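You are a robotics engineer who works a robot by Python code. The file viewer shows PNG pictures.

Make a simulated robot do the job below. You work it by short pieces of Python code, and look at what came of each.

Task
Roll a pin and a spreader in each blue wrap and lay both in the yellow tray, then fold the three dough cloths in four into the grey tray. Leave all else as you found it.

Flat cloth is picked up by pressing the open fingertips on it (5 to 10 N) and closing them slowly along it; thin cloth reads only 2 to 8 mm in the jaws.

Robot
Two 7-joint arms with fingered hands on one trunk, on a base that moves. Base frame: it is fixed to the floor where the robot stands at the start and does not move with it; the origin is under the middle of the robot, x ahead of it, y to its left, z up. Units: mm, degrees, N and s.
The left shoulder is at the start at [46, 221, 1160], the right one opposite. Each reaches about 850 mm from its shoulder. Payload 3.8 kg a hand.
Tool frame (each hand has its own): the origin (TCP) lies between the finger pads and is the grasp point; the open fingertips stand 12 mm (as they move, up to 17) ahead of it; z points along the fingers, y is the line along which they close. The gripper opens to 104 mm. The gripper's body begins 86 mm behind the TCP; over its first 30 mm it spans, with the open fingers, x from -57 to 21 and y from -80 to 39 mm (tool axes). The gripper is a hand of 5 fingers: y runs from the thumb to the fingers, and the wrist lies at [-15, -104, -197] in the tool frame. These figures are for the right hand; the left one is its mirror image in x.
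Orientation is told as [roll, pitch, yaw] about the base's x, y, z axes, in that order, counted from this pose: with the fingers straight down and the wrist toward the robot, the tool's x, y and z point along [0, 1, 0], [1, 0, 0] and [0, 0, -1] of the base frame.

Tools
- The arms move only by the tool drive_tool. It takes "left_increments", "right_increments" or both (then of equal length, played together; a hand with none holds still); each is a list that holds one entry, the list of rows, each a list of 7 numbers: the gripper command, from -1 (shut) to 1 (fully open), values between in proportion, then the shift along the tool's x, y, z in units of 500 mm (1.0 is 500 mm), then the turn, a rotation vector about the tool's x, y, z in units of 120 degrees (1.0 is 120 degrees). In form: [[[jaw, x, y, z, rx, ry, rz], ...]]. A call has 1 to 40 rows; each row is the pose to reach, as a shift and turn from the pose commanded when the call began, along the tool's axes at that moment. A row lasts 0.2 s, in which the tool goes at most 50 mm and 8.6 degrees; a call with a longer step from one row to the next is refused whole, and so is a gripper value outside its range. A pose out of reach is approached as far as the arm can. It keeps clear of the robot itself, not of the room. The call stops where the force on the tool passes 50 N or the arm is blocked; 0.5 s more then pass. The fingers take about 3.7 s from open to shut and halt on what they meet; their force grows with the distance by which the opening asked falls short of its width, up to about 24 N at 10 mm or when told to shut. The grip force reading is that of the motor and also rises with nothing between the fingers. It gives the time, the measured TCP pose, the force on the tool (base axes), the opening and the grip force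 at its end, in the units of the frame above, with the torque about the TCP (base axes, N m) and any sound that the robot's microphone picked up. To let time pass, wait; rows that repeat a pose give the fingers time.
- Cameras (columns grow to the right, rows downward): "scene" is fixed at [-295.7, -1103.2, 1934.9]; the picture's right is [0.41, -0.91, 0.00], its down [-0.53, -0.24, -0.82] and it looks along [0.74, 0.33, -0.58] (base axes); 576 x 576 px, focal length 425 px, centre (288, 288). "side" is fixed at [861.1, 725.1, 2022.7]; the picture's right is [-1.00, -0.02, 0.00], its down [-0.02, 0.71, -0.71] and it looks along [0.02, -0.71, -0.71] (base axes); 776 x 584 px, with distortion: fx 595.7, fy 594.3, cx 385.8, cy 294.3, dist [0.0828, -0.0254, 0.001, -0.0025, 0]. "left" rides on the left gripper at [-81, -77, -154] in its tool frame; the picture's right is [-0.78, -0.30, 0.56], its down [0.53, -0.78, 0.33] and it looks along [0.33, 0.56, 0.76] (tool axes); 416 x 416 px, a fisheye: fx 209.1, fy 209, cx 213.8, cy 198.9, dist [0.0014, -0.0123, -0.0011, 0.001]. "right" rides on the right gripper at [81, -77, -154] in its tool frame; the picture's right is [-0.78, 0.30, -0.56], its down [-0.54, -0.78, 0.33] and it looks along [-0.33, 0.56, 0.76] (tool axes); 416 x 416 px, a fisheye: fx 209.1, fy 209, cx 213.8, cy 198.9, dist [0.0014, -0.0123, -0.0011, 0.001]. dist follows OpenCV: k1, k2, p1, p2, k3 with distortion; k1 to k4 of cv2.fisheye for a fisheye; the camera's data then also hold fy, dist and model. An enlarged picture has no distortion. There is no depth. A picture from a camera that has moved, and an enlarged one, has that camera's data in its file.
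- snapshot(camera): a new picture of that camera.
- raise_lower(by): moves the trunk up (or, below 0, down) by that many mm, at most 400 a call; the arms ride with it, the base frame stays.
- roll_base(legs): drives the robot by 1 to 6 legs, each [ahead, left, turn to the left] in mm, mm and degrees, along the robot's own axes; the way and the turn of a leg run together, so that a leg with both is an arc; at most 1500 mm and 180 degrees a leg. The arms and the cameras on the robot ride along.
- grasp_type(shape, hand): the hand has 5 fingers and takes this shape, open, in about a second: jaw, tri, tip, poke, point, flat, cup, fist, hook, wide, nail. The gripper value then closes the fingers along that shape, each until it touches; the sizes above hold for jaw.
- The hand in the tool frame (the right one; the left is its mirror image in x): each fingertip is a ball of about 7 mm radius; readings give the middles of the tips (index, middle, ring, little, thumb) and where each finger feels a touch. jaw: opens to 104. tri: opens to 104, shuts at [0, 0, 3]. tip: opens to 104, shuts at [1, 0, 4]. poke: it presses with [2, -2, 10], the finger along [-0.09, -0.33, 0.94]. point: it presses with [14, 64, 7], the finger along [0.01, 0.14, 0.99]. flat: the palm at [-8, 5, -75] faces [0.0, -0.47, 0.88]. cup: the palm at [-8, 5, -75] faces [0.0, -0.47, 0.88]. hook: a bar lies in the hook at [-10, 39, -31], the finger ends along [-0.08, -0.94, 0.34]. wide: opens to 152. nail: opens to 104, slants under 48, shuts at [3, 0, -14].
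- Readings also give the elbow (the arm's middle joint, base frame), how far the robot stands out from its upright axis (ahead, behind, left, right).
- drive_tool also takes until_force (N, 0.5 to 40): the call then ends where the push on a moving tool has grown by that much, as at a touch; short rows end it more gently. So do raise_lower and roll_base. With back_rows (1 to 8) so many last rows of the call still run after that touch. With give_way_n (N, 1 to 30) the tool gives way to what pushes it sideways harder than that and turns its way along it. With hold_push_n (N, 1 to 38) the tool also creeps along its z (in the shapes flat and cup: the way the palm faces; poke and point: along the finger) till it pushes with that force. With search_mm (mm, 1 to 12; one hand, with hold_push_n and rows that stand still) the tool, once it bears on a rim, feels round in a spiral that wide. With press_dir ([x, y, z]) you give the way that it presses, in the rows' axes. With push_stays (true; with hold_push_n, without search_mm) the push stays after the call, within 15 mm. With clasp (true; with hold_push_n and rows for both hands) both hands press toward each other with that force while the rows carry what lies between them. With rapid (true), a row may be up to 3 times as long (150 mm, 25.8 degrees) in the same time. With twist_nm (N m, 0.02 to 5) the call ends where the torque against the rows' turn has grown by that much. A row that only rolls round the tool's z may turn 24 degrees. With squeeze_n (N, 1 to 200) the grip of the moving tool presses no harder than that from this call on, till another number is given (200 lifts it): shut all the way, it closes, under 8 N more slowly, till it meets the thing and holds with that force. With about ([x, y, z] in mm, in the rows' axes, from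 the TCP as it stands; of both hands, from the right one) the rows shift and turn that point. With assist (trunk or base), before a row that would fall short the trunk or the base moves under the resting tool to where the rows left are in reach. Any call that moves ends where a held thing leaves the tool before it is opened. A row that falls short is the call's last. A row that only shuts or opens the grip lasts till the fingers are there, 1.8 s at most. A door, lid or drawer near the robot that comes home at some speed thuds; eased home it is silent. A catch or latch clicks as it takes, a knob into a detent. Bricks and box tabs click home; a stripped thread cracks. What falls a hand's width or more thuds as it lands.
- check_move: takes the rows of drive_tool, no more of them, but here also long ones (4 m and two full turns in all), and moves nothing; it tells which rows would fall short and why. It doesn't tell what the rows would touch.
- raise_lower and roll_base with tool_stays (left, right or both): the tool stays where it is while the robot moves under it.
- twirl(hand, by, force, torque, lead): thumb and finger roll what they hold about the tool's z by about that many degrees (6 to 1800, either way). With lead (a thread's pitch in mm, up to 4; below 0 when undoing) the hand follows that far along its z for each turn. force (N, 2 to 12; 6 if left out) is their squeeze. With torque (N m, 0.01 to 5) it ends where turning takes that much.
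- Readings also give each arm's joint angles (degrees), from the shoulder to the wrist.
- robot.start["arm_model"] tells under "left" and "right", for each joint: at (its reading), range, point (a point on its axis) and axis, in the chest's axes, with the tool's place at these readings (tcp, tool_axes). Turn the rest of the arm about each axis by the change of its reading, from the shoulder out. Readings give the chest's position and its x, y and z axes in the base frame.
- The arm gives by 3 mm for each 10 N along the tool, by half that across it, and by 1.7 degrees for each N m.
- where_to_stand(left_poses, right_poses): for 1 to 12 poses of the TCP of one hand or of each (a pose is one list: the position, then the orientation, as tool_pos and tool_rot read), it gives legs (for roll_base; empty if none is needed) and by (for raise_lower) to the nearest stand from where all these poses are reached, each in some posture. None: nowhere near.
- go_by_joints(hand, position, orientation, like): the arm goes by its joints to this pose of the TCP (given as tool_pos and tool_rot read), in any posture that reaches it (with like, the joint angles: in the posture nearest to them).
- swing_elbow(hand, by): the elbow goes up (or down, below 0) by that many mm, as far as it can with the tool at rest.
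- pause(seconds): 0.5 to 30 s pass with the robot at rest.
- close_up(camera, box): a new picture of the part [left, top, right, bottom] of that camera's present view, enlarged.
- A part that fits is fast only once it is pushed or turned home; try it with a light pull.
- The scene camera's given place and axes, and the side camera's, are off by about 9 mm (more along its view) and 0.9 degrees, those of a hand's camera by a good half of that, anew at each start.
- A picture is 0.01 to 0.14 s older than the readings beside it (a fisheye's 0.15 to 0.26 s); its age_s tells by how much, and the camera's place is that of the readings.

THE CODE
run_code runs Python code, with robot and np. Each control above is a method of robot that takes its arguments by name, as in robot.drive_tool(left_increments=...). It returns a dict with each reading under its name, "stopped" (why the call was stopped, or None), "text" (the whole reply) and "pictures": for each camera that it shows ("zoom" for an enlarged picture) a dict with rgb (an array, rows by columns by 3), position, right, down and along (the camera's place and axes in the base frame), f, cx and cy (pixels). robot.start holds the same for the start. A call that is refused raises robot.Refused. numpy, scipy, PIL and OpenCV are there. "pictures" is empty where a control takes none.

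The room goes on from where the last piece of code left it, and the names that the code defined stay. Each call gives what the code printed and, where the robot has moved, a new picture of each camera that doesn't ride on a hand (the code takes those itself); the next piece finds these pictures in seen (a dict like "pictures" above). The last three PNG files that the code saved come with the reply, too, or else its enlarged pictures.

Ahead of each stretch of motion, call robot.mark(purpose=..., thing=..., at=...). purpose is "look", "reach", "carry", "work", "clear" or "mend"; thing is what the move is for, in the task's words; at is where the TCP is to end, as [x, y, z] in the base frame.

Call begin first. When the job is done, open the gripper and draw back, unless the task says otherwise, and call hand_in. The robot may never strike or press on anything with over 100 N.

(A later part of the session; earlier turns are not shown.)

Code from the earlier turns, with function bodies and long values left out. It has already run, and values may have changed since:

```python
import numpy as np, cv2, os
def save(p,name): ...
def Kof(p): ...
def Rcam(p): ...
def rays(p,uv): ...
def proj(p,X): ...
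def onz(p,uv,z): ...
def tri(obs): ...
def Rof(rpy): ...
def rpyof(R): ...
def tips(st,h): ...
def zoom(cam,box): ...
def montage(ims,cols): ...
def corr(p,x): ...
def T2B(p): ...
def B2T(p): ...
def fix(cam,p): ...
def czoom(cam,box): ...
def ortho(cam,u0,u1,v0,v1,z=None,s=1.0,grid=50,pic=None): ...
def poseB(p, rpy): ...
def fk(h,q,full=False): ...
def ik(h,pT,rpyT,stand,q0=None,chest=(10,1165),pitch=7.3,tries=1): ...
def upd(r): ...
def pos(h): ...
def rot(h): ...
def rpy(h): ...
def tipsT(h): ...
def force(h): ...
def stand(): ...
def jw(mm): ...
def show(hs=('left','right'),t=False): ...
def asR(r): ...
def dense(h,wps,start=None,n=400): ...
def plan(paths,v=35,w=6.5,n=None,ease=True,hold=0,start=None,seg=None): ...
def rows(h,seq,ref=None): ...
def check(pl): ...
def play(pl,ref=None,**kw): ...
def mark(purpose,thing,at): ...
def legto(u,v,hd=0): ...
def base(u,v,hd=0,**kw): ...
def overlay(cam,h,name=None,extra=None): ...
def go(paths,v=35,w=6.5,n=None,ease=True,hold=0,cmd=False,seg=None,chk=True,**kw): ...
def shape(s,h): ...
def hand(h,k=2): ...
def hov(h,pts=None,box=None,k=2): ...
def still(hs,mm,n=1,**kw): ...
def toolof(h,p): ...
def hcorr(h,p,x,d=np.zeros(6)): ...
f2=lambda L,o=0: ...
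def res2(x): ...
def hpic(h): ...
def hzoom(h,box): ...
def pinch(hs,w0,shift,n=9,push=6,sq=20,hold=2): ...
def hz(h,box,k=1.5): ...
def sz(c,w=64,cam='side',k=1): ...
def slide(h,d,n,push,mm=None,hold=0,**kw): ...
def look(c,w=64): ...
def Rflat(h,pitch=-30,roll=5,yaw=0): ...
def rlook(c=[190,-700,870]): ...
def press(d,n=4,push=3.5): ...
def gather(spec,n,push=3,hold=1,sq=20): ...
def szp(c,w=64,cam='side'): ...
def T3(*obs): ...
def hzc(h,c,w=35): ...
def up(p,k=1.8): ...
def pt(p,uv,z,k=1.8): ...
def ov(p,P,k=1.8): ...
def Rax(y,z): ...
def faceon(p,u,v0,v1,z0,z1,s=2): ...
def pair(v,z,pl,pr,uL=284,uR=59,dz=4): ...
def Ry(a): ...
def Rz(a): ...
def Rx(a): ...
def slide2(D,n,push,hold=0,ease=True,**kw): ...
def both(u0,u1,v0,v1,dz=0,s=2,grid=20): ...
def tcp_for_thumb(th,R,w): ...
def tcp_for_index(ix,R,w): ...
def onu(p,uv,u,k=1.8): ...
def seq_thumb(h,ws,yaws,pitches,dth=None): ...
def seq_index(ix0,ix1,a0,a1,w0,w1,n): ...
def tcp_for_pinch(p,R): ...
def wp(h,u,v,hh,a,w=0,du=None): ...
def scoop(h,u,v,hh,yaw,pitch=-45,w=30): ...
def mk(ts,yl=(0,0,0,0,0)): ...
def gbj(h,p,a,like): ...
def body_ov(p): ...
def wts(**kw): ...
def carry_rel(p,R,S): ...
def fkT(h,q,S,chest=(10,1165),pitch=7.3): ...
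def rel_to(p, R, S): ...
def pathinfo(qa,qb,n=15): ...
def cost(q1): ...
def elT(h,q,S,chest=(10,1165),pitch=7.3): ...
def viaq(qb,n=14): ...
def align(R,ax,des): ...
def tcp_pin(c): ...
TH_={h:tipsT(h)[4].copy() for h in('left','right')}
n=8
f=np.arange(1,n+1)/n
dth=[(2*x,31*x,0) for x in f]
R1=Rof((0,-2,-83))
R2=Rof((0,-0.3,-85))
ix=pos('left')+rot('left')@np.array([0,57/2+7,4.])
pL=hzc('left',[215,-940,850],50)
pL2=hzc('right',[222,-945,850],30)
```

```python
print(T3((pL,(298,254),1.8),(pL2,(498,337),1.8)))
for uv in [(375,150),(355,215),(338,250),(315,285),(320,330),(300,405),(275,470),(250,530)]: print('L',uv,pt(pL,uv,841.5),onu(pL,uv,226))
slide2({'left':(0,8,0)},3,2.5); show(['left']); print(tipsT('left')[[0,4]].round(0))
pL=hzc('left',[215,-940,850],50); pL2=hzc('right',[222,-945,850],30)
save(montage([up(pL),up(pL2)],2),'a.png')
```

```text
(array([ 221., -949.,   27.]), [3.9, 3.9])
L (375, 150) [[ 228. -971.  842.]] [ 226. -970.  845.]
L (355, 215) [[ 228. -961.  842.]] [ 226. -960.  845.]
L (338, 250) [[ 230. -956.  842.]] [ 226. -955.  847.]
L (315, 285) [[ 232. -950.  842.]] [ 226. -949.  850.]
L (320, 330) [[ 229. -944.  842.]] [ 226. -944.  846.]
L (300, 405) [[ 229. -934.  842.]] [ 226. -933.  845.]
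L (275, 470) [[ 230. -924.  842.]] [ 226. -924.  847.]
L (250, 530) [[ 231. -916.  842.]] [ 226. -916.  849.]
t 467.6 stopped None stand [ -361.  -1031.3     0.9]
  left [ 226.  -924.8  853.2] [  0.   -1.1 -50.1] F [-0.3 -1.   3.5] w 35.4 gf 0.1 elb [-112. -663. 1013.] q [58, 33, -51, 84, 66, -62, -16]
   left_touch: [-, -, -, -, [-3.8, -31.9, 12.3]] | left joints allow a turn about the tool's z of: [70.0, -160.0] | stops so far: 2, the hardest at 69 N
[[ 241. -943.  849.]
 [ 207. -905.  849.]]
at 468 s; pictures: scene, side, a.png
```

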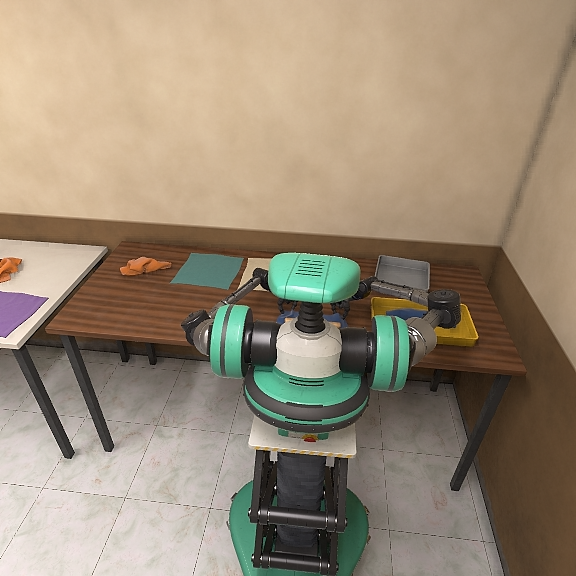

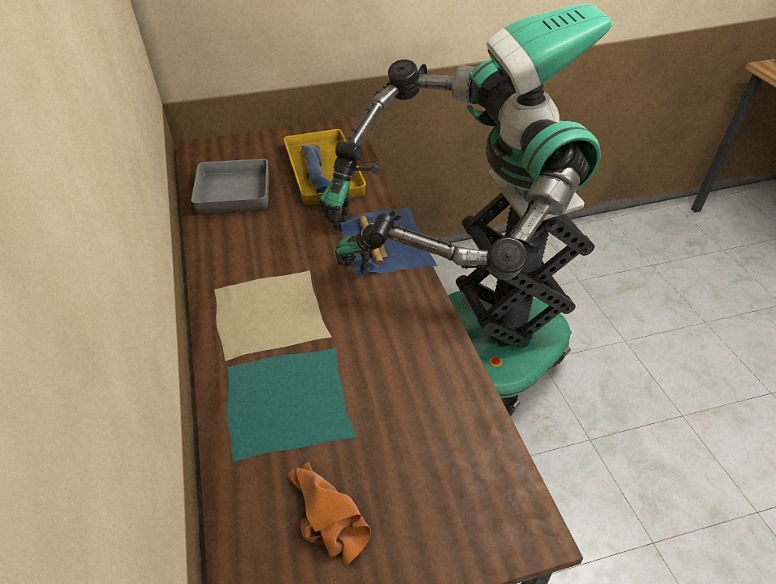

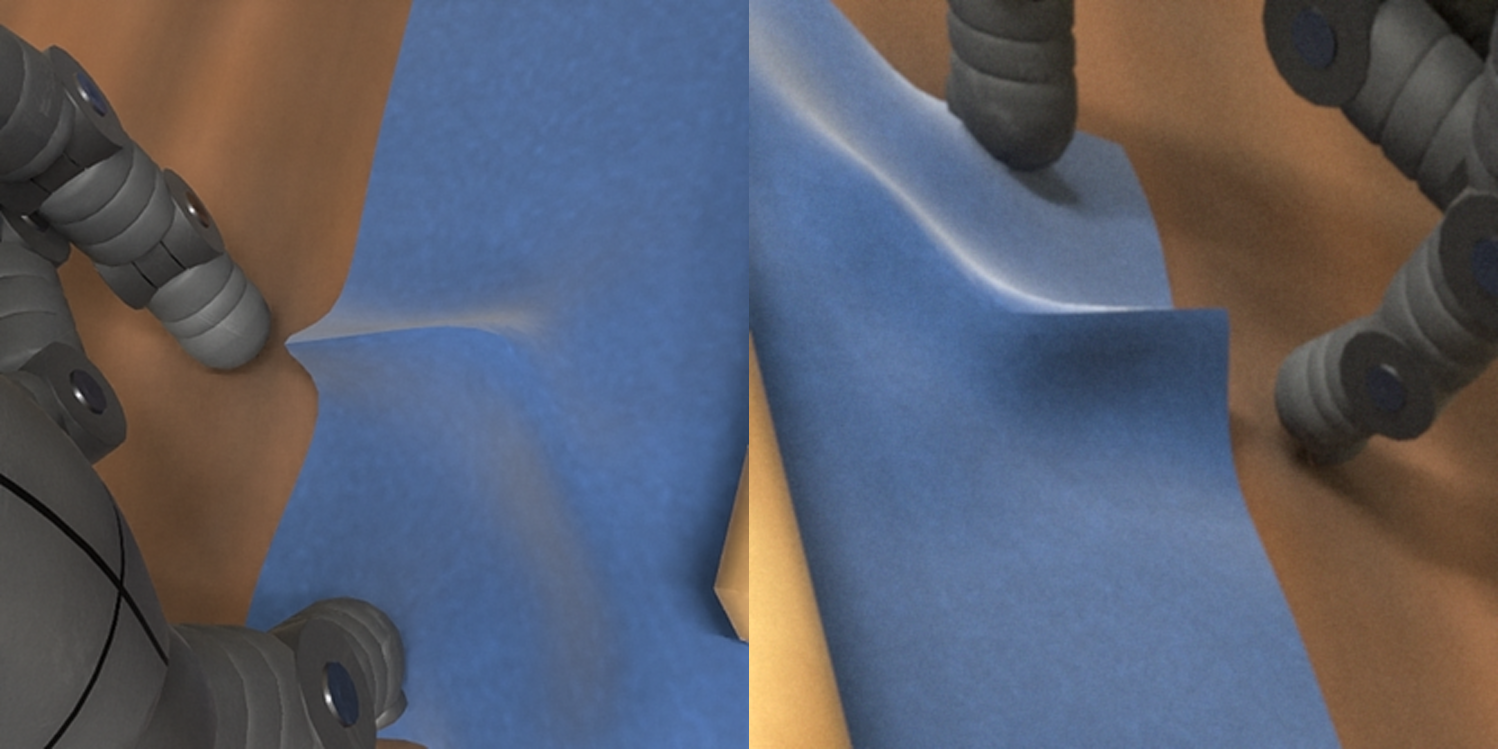

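```python
print(T3((pL,(286,344),1.8),(pL2,(479,310),1.8)))
for uv in [(372,180),(352,265),(338,300),(315,322),(286,344),(305,368),(318,395),(312,440),(295,490),(270,560)]: print('L',uv,pt(pL,uv,841.5),onu(pL,uv,226),onu(pL,uv,222))
for uv in [(479,310),(479,380),(480,430),(490,485),(520,560)]: print('R',uv,pt(pL2,uv,849),onu(pL2,uv,230))
pR=hzc('right',[220,-1118,850],50); pR2=hzc('left',[228,-1115,850],30)
save(montage([up(pR),up(pR2)],2),'a.png')
save(sz((220,-945,855),32),'b.png')
```

```text
(array([ 223., -939.,   21.]), [3.9, 3.9])
L (372, 180) [[ 227. -968.  842.]] [ 226. -967.  843.] [ 222. -965.  849.]
L (352, 265) [[ 227. -955.  842.]] [ 226. -955.  842.] [ 222. -953.  848.]
L (338, 300) [[ 227. -950.  842.]] [ 226. -950.  843.] [ 222. -948.  849.]
L (315, 322) [[ 230. -946.  842.]] [ 226. -945.  847.] [ 222. -944.  853.]
L (286, 344) [[ 234. -943.  842.]] [ 226. -941.  852.] [ 222. -940.  857.]
L (305, 368) [[ 229. -940.  842.]] [ 226. -939.  846.] [ 222. -938.  852.]
L (318, 395) [[ 226. -936.  842.]] [ 226. -936.  842.] [ 222. -935.  848.]
L (312, 440) [[ 225. -930.  842.]] [ 226. -930.  840.] [ 222. -930.  846.]
L (295, 490) [[ 226. -923.  842.]] [ 226. -923.  841.] [ 222. -923.  847.]
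L (270, 560) [[ 226. -913.  842.]] [ 226. -913.  842.] [ 222. -913.  848.]
R (479, 310) [[ 238. -919.  849.]] [ 230. -933.  860.]
R (479, 380) [[ 235. -932.  849.]] [ 230. -940.  855.]
R (480, 430) [[ 232. -942.  849.]] [ 230. -945.  852.]
R (490, 485) [[ 231. -951.  849.]] [ 230. -953.  850.]
R (520, 560) [[ 232. -963.  849.]] [ 230. -966.  852.]
at 468 s; pictures: a.png, b.png
```

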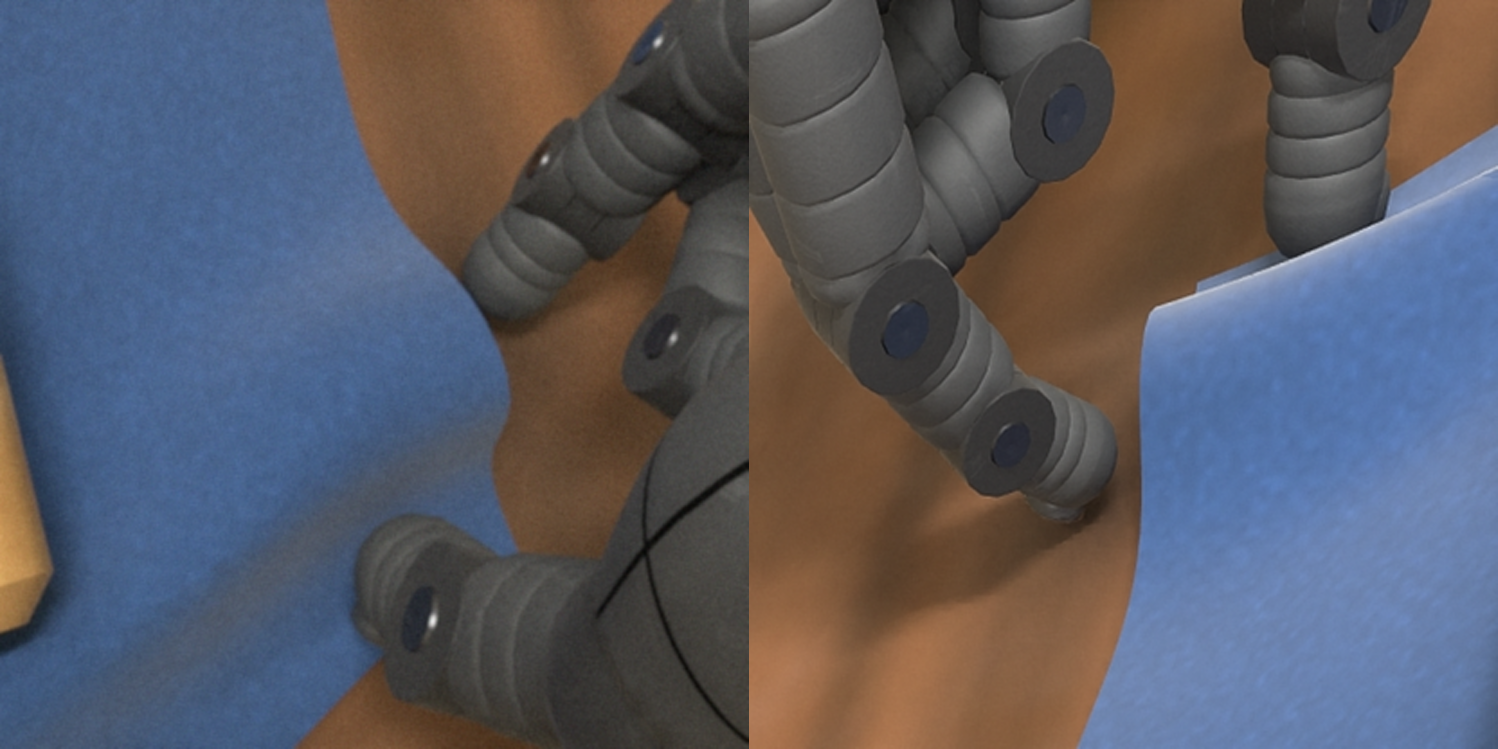

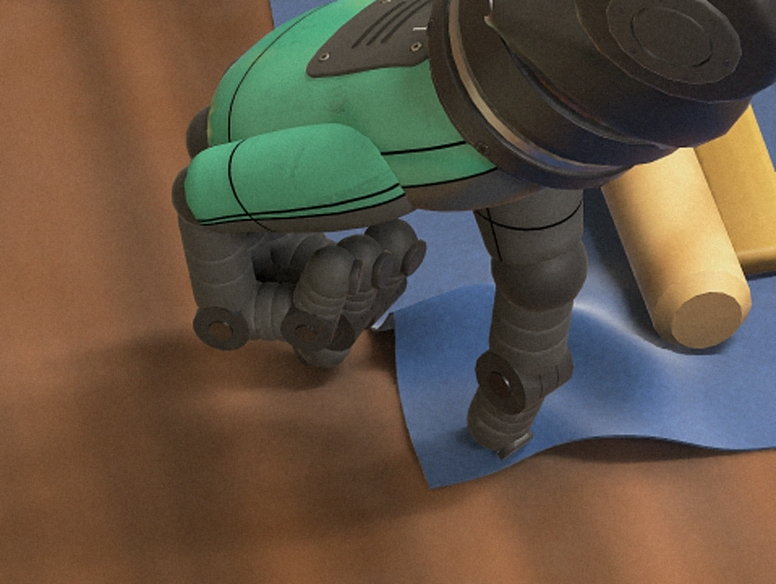

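```python
IL0=pos('left')+rot('left')@np.array([0,35/2+7,4.]); IR0=pos('right')+rot('right')@np.array([0,22,4.])
print(IL0.round(1),IR0.round(1))
IL1=np.array([207,-941,850.5]); IR1=np.array([214,-1120,859.5])
ILm=np.array([230,-942,849.5]); IRm=np.array([232,-1118,858.5])
pl={'left':seq_index(IL0,ILm,(0,-1,-50),(0,8,-46),35,29,2)+seq_index(ILm,IL1,(0,8,-46),(0,30,-36),29,18,6),
    'right':seq_index(IR0,IRm,(0,-1,48),(0,8,45),30,27,2)+seq_index(IRm,IR1,(0,8,45),(0,30,36),27,18,6)}
t=check(pl); print(t[:200])
if 'every row' in t:
    play(pl); show(['left','right'])
    print(tipsT('left')[[0,4]].round(0),tipsT('right')[[0,4]].round(0))
    save(montage([up(hzc('left',[207,-938,855],45)),up(hzc('right',[214,-1122,860],45))],2),'a.png')
    save(sz((210,-1000,855),56),'b.png')
```

```text
[ 241.8 -943.7  849.7] [  240.2 -1110.6   858. ]
every row is in reach
left fingertips at the last pose, as now bent (base frame): [[975.0, -593.0, 845.0], [979.0, -585.0, 903.0], [985.0, -570.0, 911.0], [991.0, -560.0, 918.0], [932.0, -579.0, 871.0
t 469.9 stopped None stand [ -360.9 -1031.4     0.9]
  left [ 197.3 -934.2  860.8] [ -0.2  30.  -35.8] F [ 0.5 -0.1  0.6] w 14.5 gf 0.1 elb [ -56. -739. 1052.] q [72, 18, -60, 67, 59, -91, 4]
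  right [  204.7 -1127.2   870.6] [-0.2 29.9 35.8] F [ 1.  -0.3  0.7] w 15.8 gf 0.0 elb [  -31. -1334.  1171.] q [101, 23, -108, 68, 99, -69, 8]
   left joints allow a turn about the tool's z of: [40.0, -80.0] | right joints allow a turn about the tool's z of: [80.0, -50.0] | stops so far: 2, the hardest at 69 N
[[ 206. -941.  849.]
 [ 184. -925.  866.]] [[  214. -1120.   859.]
 [  192. -1136.   877.]]
at 470 s; pictures: scene, side, a.png, b.png
```

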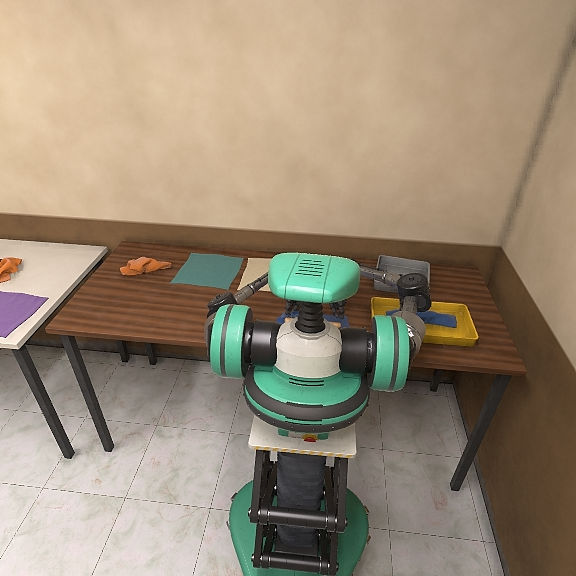

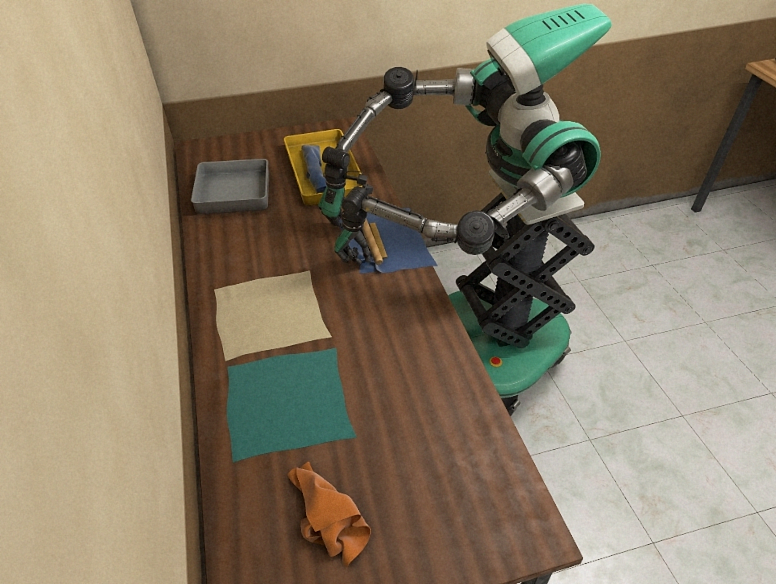

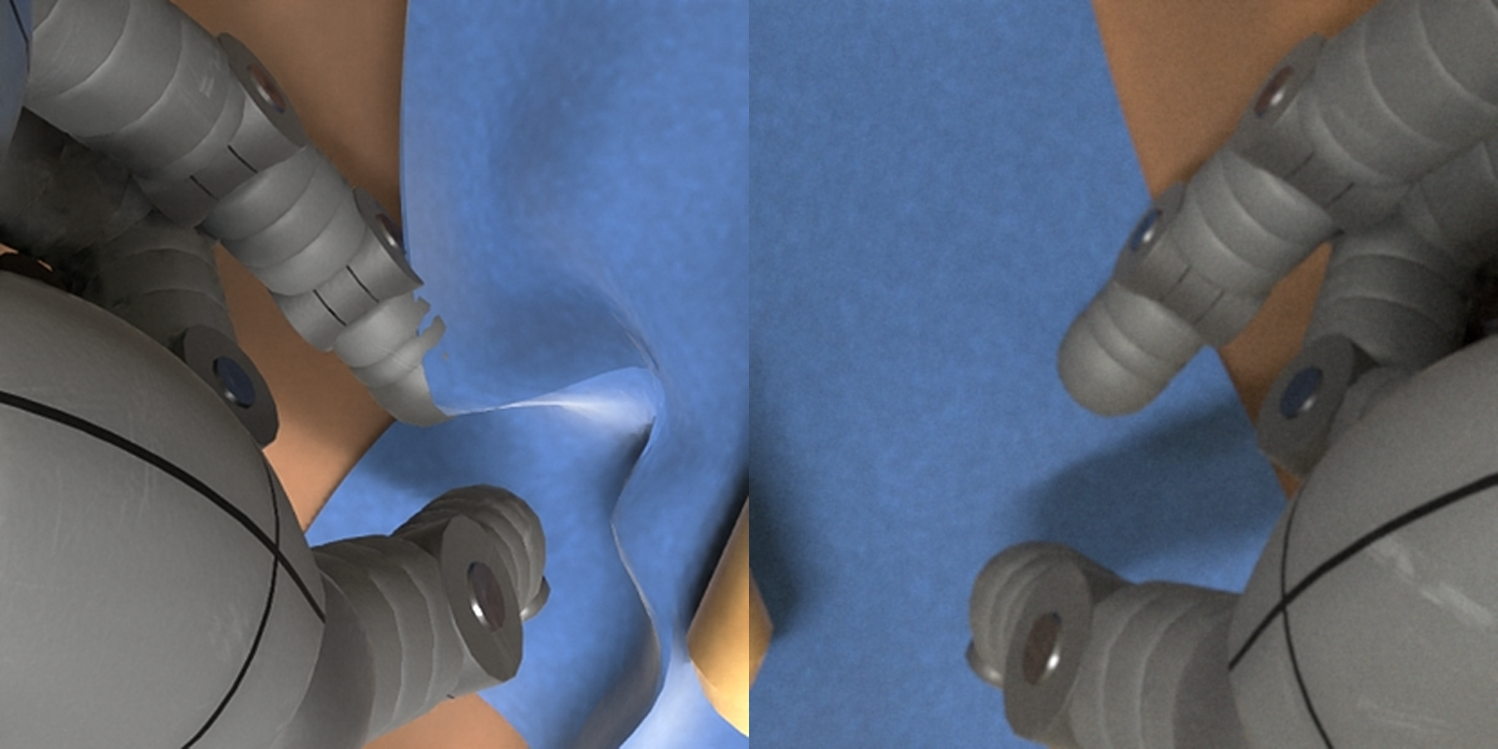

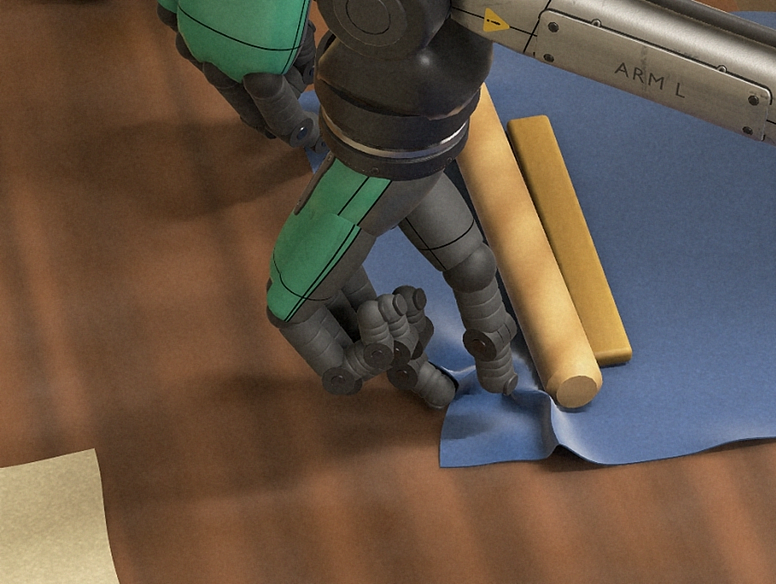

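```python
save(montage([up(hzc('right',[200,-940,855],30)),up(hzc('left',[200,-940,850],25))],2),'a.png')
save(montage([sz((200,-935,850),24),sz((200,-935,850),32,'scene')],2),'b.png')
save(montage(both(100,280,-1200,-850,dz=1,s=2.8,grid=20),1),'c.png')
```

```text
at 470 s; pictures: a.png, b.png, c.png
```

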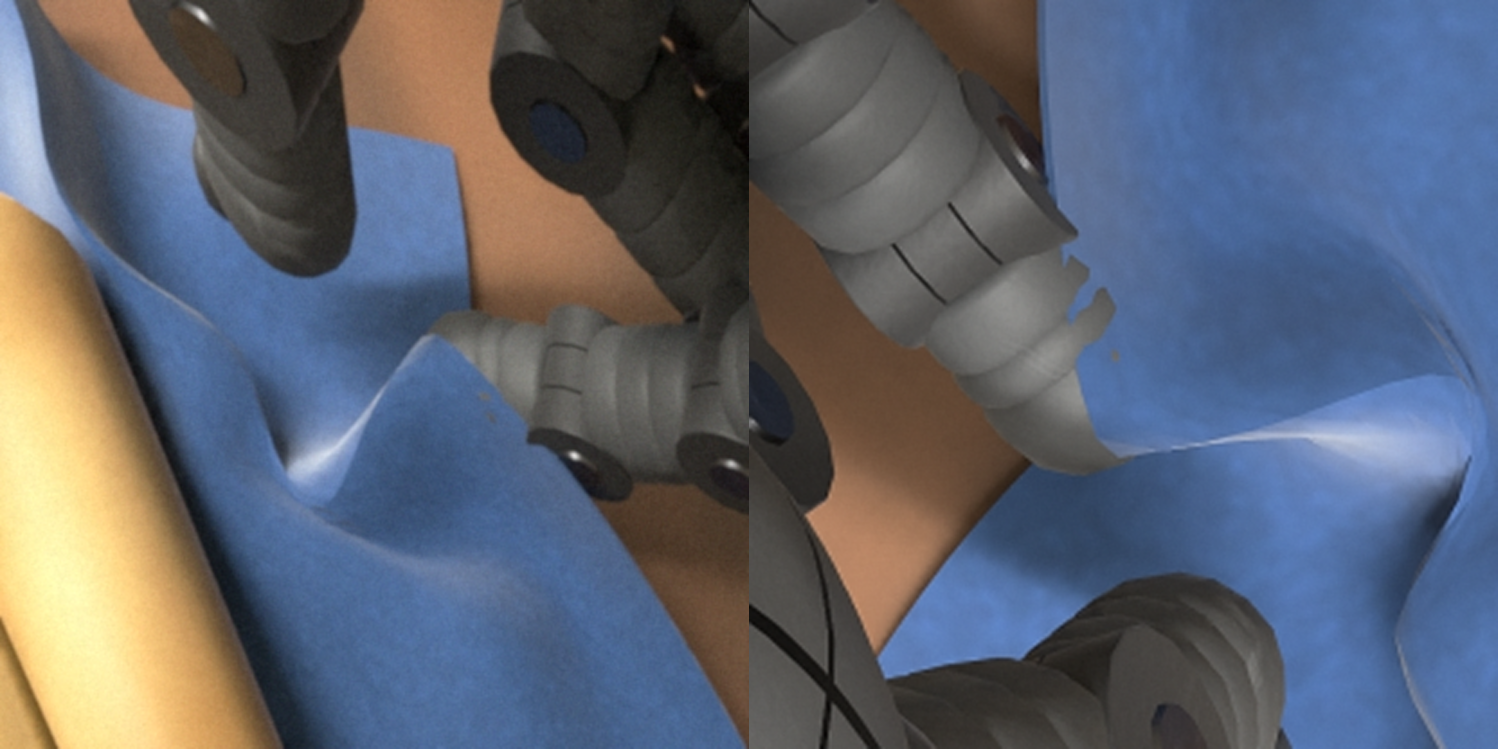

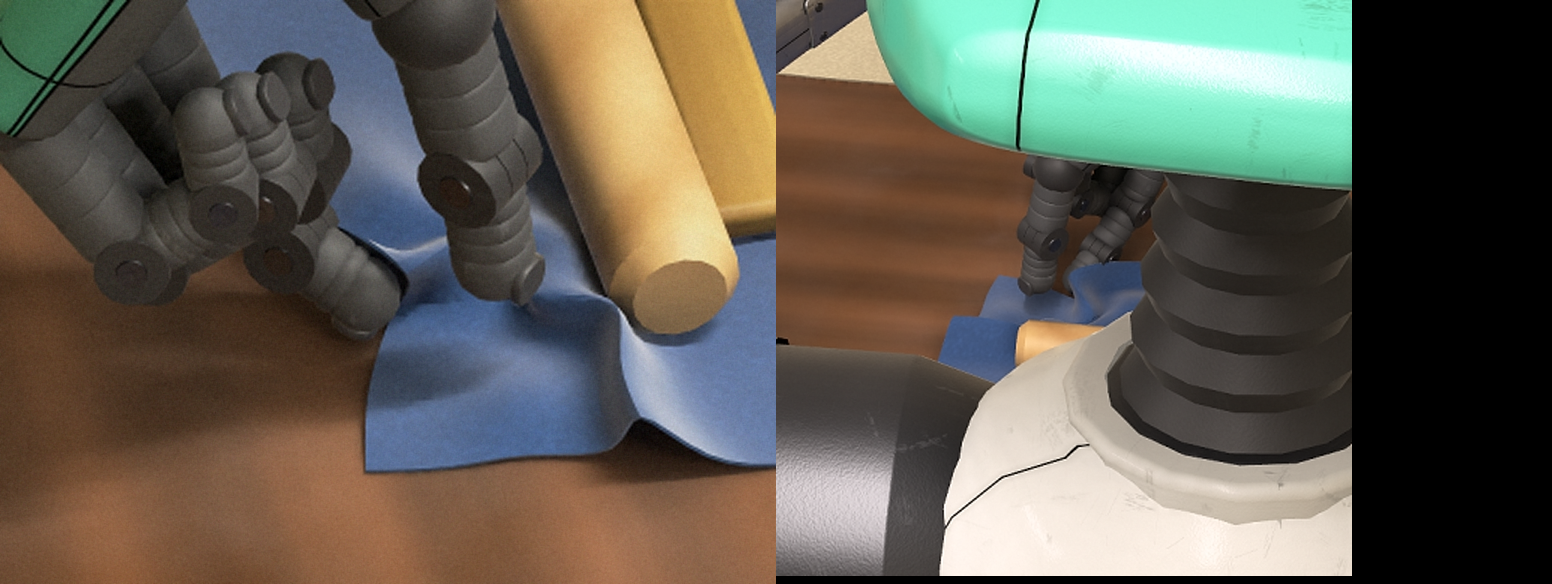

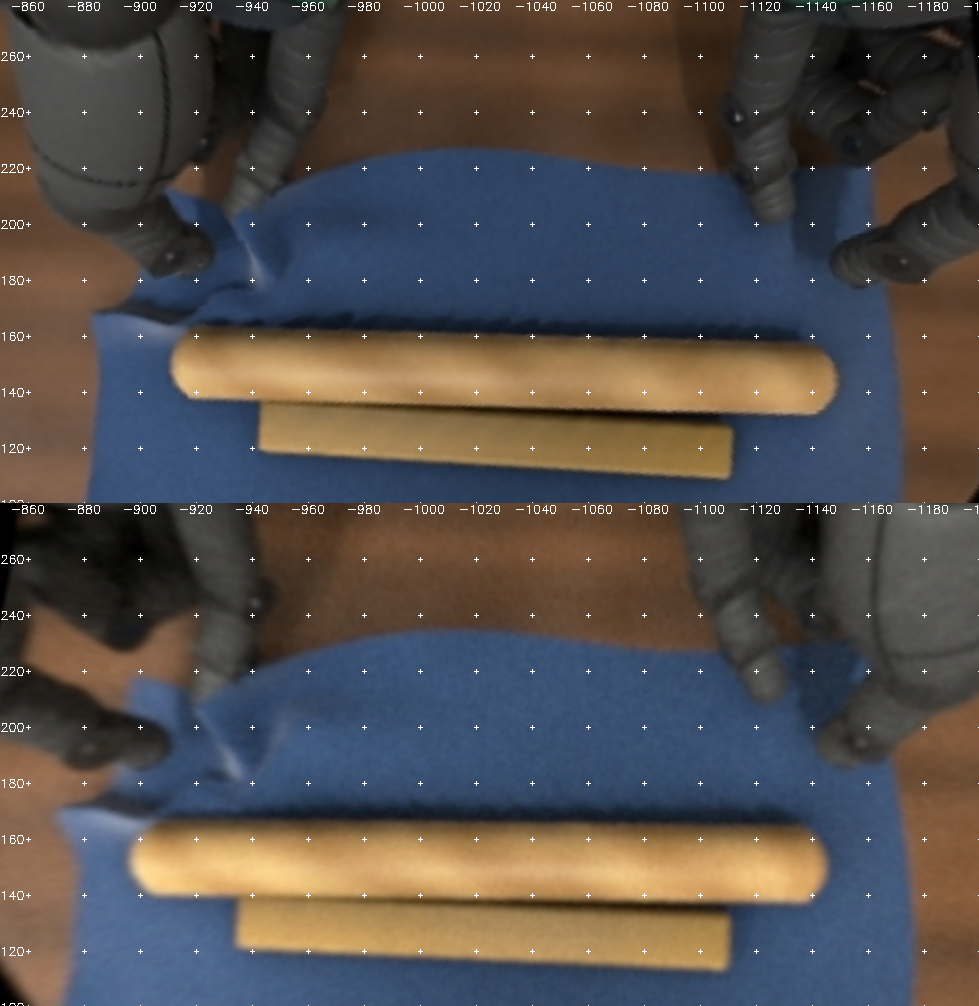

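```python
mark('mend','blue wrap B (far edge)',(192,-947,861))
ixL=tipsT('left')[0]; RLc=Rof((0,32,-32))
RR=Rof((0,-3,62))
A={'left':[(tcp_for_index((205,-948,850.5),Rof((0,31,-34)),18),Rof((0,31,-34)),18),(tcp_for_index((201,-953,850.5),RLc,18),RLc,18),(tcp_for_index((198,-954,850.5),RLc,18),RLc,18)],
   'right':[(pos('right')+[8,0,10],(0,18,45),38),(tcp_for_thumb((206,-1156,872),Rof((0,5,56)),58),(0,5,56),58),(tcp_for_thumb((207,-1158,865),RR,68),RR,68)]}
go(A,n=10); show(['left','right'])
print(tipsT('left')[[0,4]].round(0),tipsT('right')[[0,4]].round(0))
save(montage([up(hzc('left',[200,-950,850],35)),up(hzc('right',[200,-950,855],25))],2),'a.png')
save(montage(both(100,280,-1200,-850,dz=1,s=2.8,grid=20),1),'c.png')
```

```text
t 472.4 stopped None stand [ -360.9 -1031.3     0.9]
  left [ 188.5 -947.6  861. ] [  0.2  31.7 -32.4] F [ 0.8 -0.6  0.7] w 16.7 gf 0.1 elb [ -55. -748. 1051.] q [72, 16, -61, 67, 58, -93, 8]
  right [  226.  -1121.9   869.9] [ 0.  -3.1 62. ] F [ 0.5 -0.1  0.1] w 71.7 gf 0.1 elb [  -74. -1420.  1131.] q [90, 42, -97, 82, 107, -42, -31]
   left joints allow a turn about the tool's z of: [50.0, -90.0] | right joints allow a turn about the tool's z of: [180.0, -70.0] | stops so far: 2, the hardest at 69 N
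[[ 197. -954.  848.]
 [ 175. -938.  868.]] [[  245. -1086.   868.]
 [  206. -1158.   864.]]
at 472 s; pictures: scene, side, a.png, c.png
```

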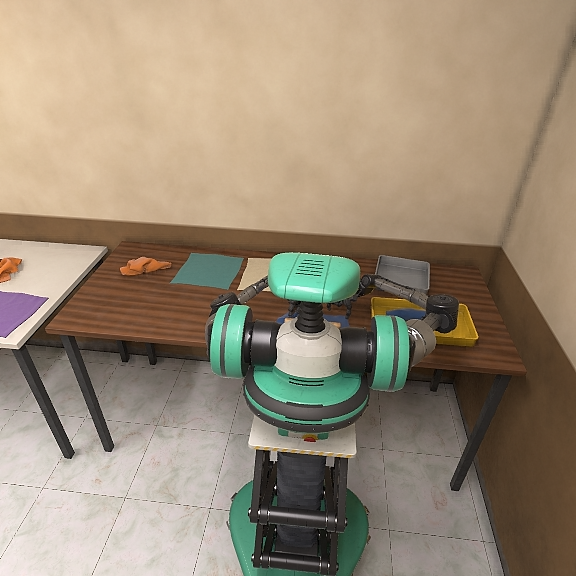

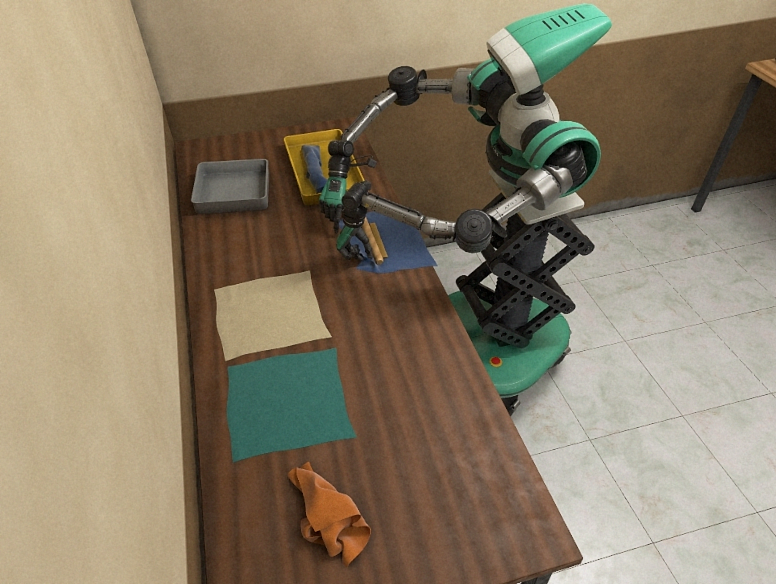

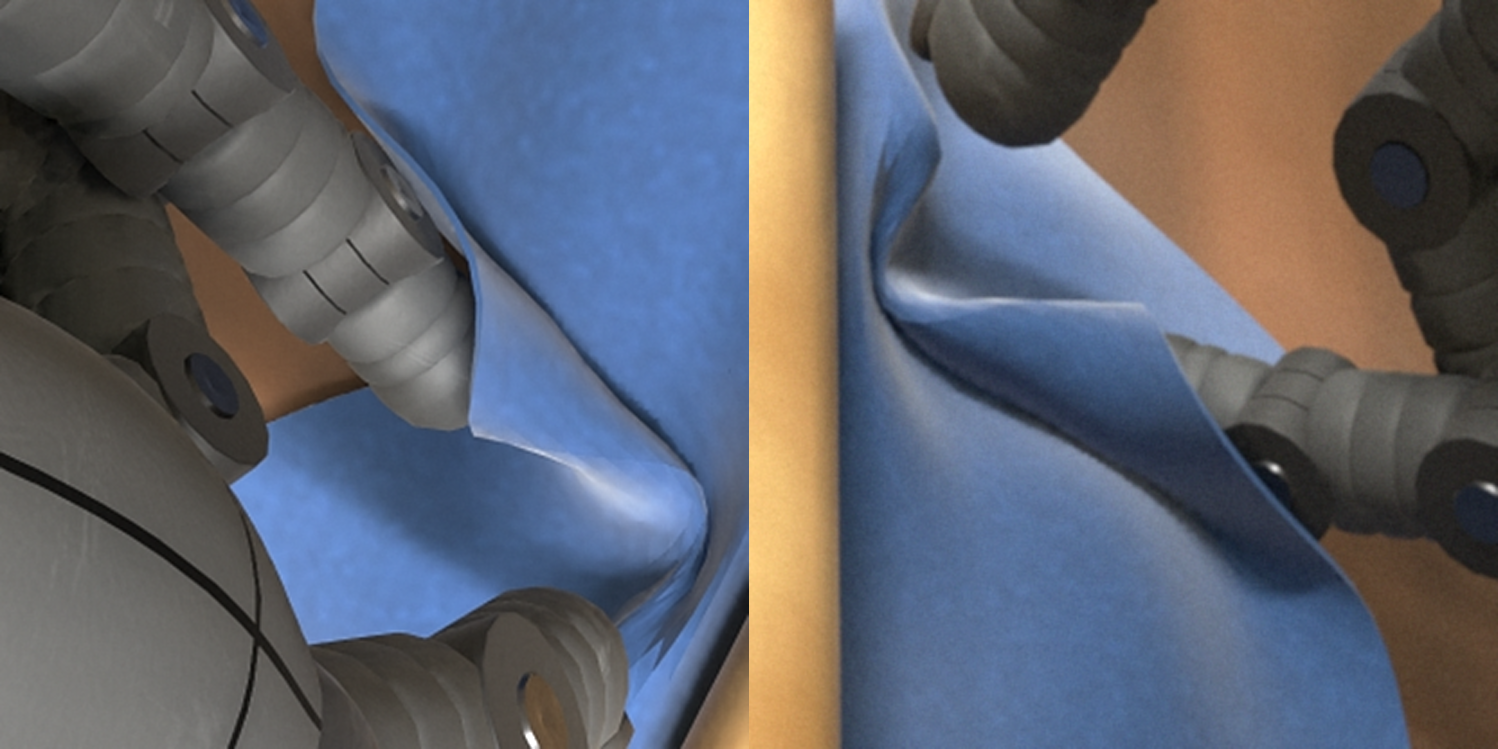

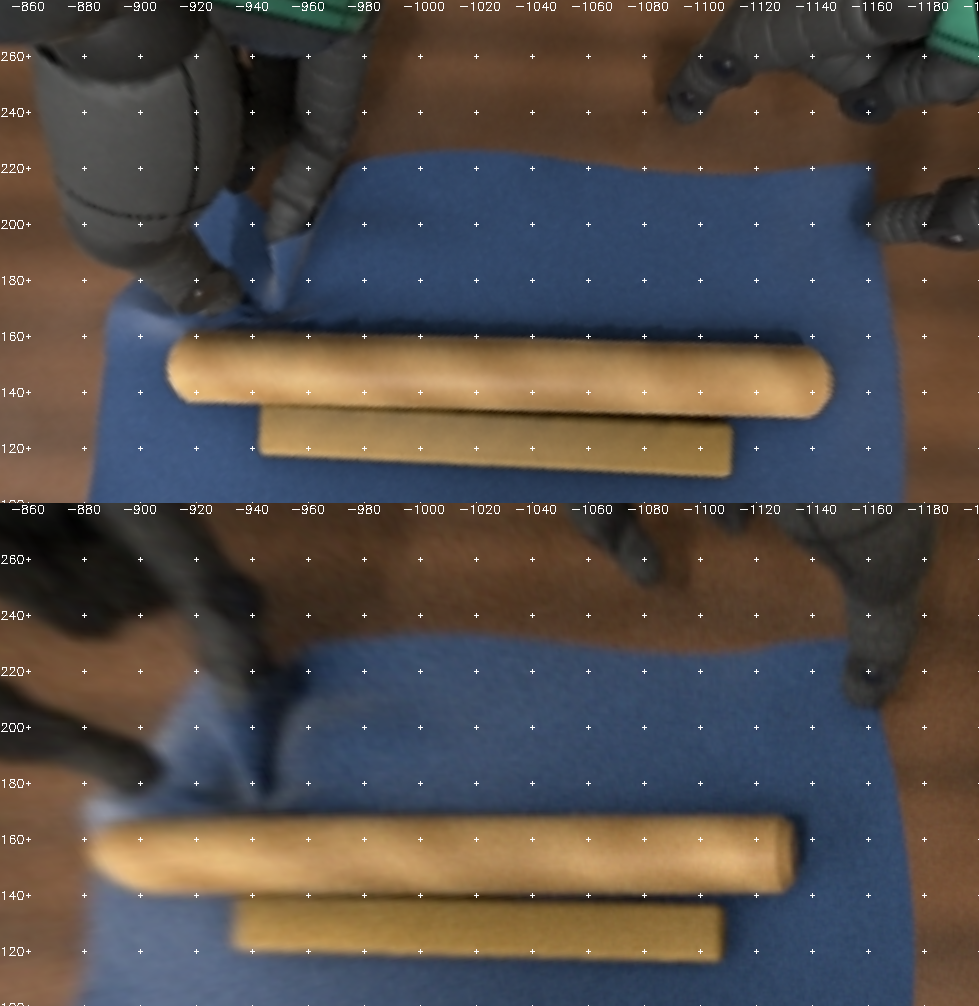

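```python
ix0=pos('left')+rot('left')@np.array([0,17/2+7,4.]); ix1=ix0+[0,0,0.3]
pl={'left':seq_index(ix0,ix1,(0,32,-32),(0,22,-4),17,14,4)+seq_index(ix1,ix1+[-1,0,1],(0,22,-4),(0,20,-4),14,-2,4)}
pl['left']+=[pl['left'][-1]]*2
t=check(pl); print(t[:100])
play(pl,squeeze_n=5); show(['left'])
im1=up(hzc('left',[195,-953,850],30))
go({'left':[wp('left',198,-945,16,(0,24,-14)),wp('left',204,-938,22,(0,26,-28))]},n=5); show(['left'])
save(montage([im1,up(hzc('left',[200,-940,860],40))],2),'a.png')
save(montage([up(hzc('right',[200,-945,860],30)),sz((200,-935,860),32)],2),'b.png')
```

```text
every row is in reach
left fingertips at the last pose, as now bent (base frame): [[971.0, -604.0, 8
t 474.9 stopped None stand [ -360.9 -1031.3     0.9]
  left [ 192.4 -953.4  857.7] [ 0.1 20.4 -3.7] F [ 0.3 -0.1  0.7] w 0.0 gf 5.1 elb [ -74. -716. 1029.] q [66, 23, -59, 82, 47, -89, 42]
   left_mean force: [0.37, -0.15, 0.72] | right_mean force: [0.64, -0.01, 0.04] | left joints allow a turn about the tool's z of: [90.0, -90.0] | stops so far: 2, the hardest at 69 N
t 476.7 stopped None stand [ -360.9 -1031.4     0.9]
  left [ 206.  -939.3  867.6] [ -0.2  25.9 -28.2] F [-0.1 -0.2  0.9] w 0.0 gf 3.1 elb [ -59. -732. 1049.] q [71, 19, -59, 70, 57, -89, 12]
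   left joints allow a turn about the tool's z of: [50.0, -90.0] | stops so far: 2, the hardest at 69 N
at 478 s; pictures: scene, side, a.png, b.png
```

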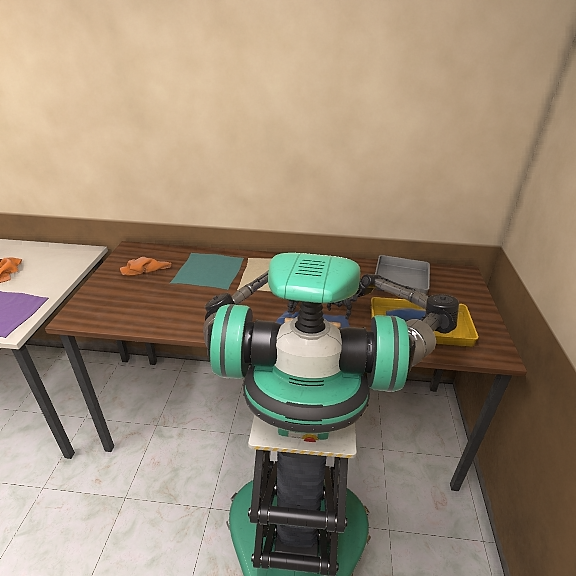

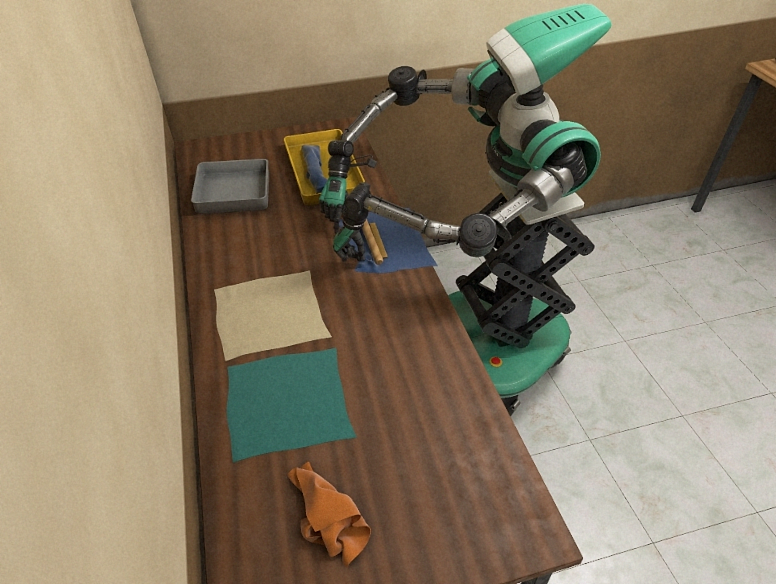

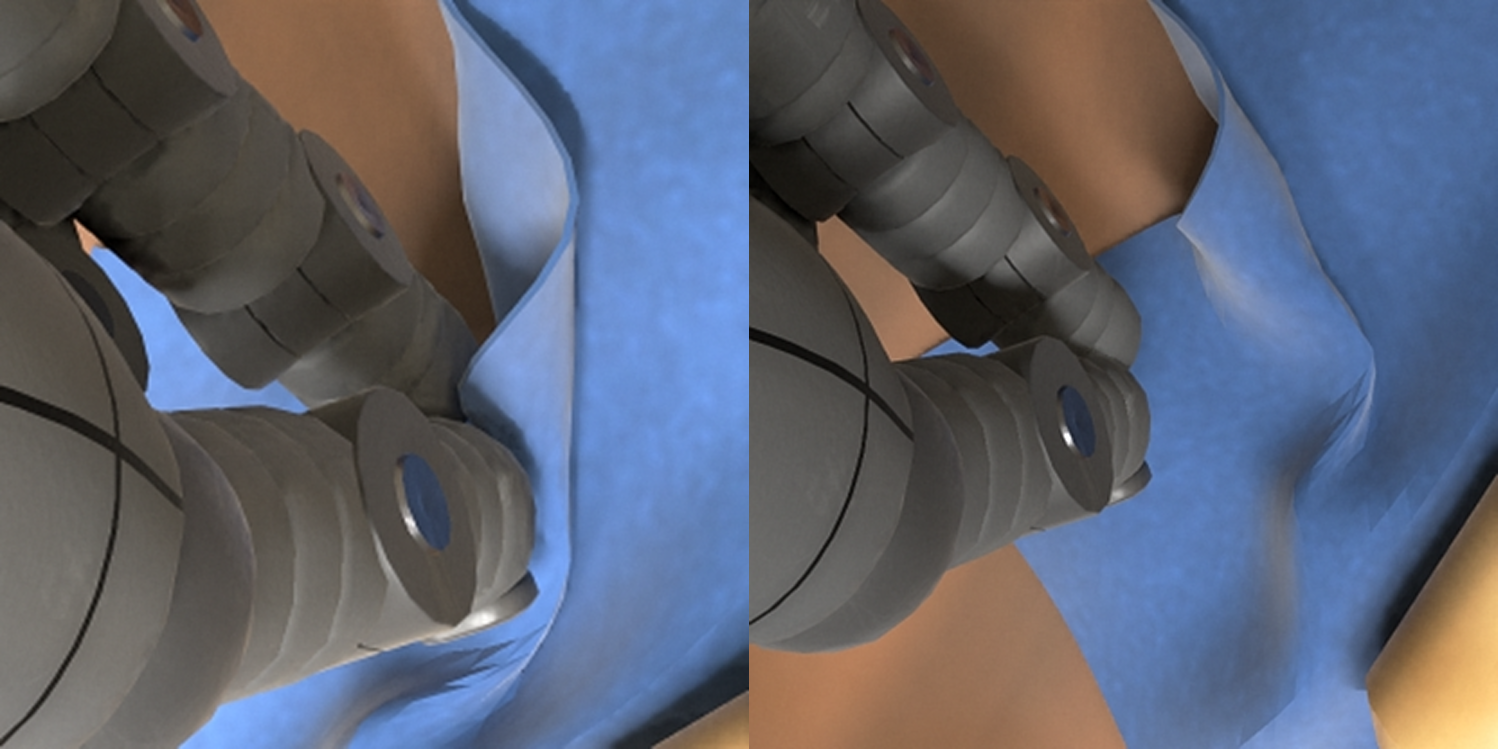

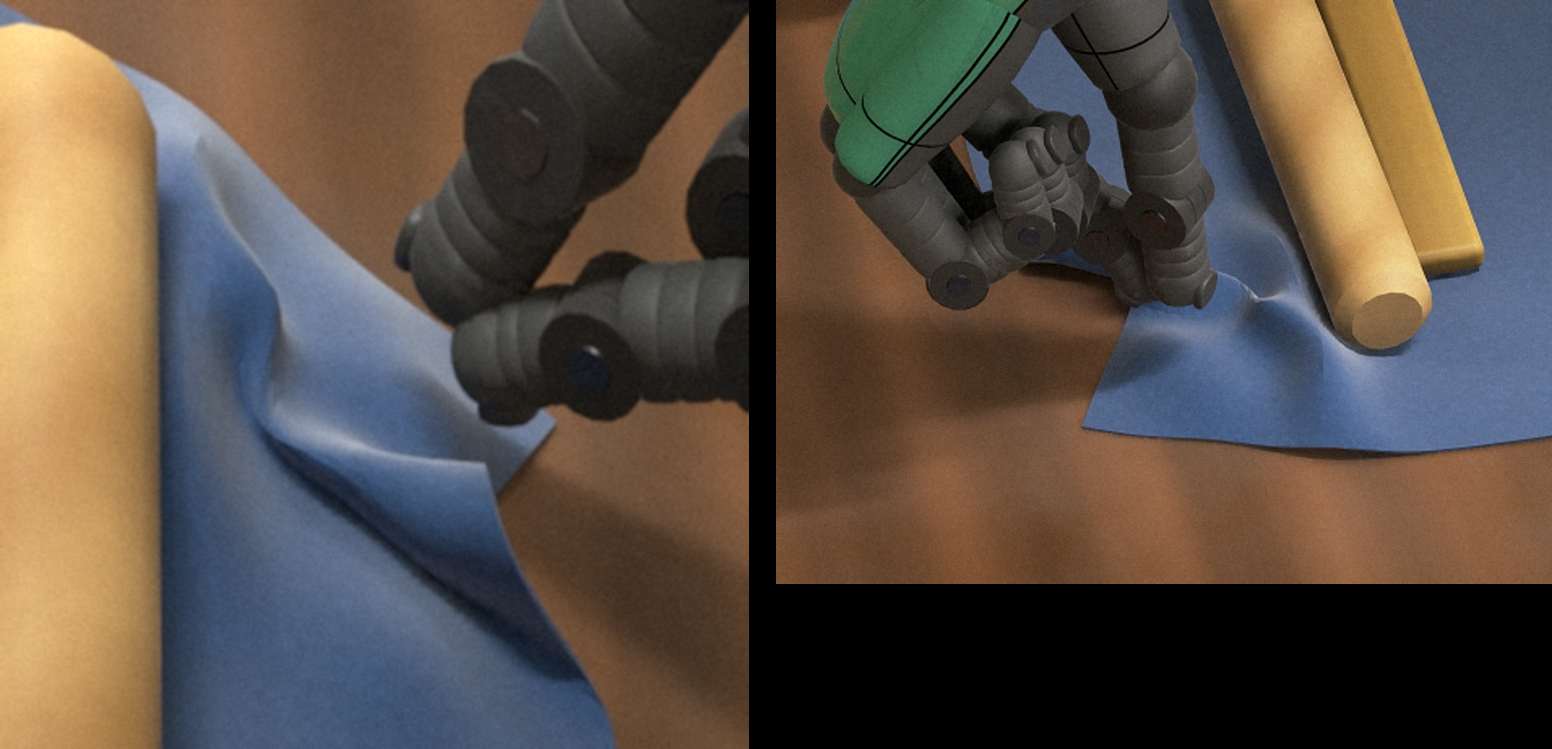

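```python
pa=hzc('left',[205,-962,855],36); pb=hzc('right',[205,-962,855],24)
ia=up(pa).copy(); ib=up(pb).copy()
save(montage([ia,ib],2),'a.png')
# offset between the two hands' frames, from flat features
save(montage(both(140,260,-1030,-880,dz=1,s=5,grid=10),2),'c.png')
```

```text
at 481 s; pictures: a.png, c.png
```

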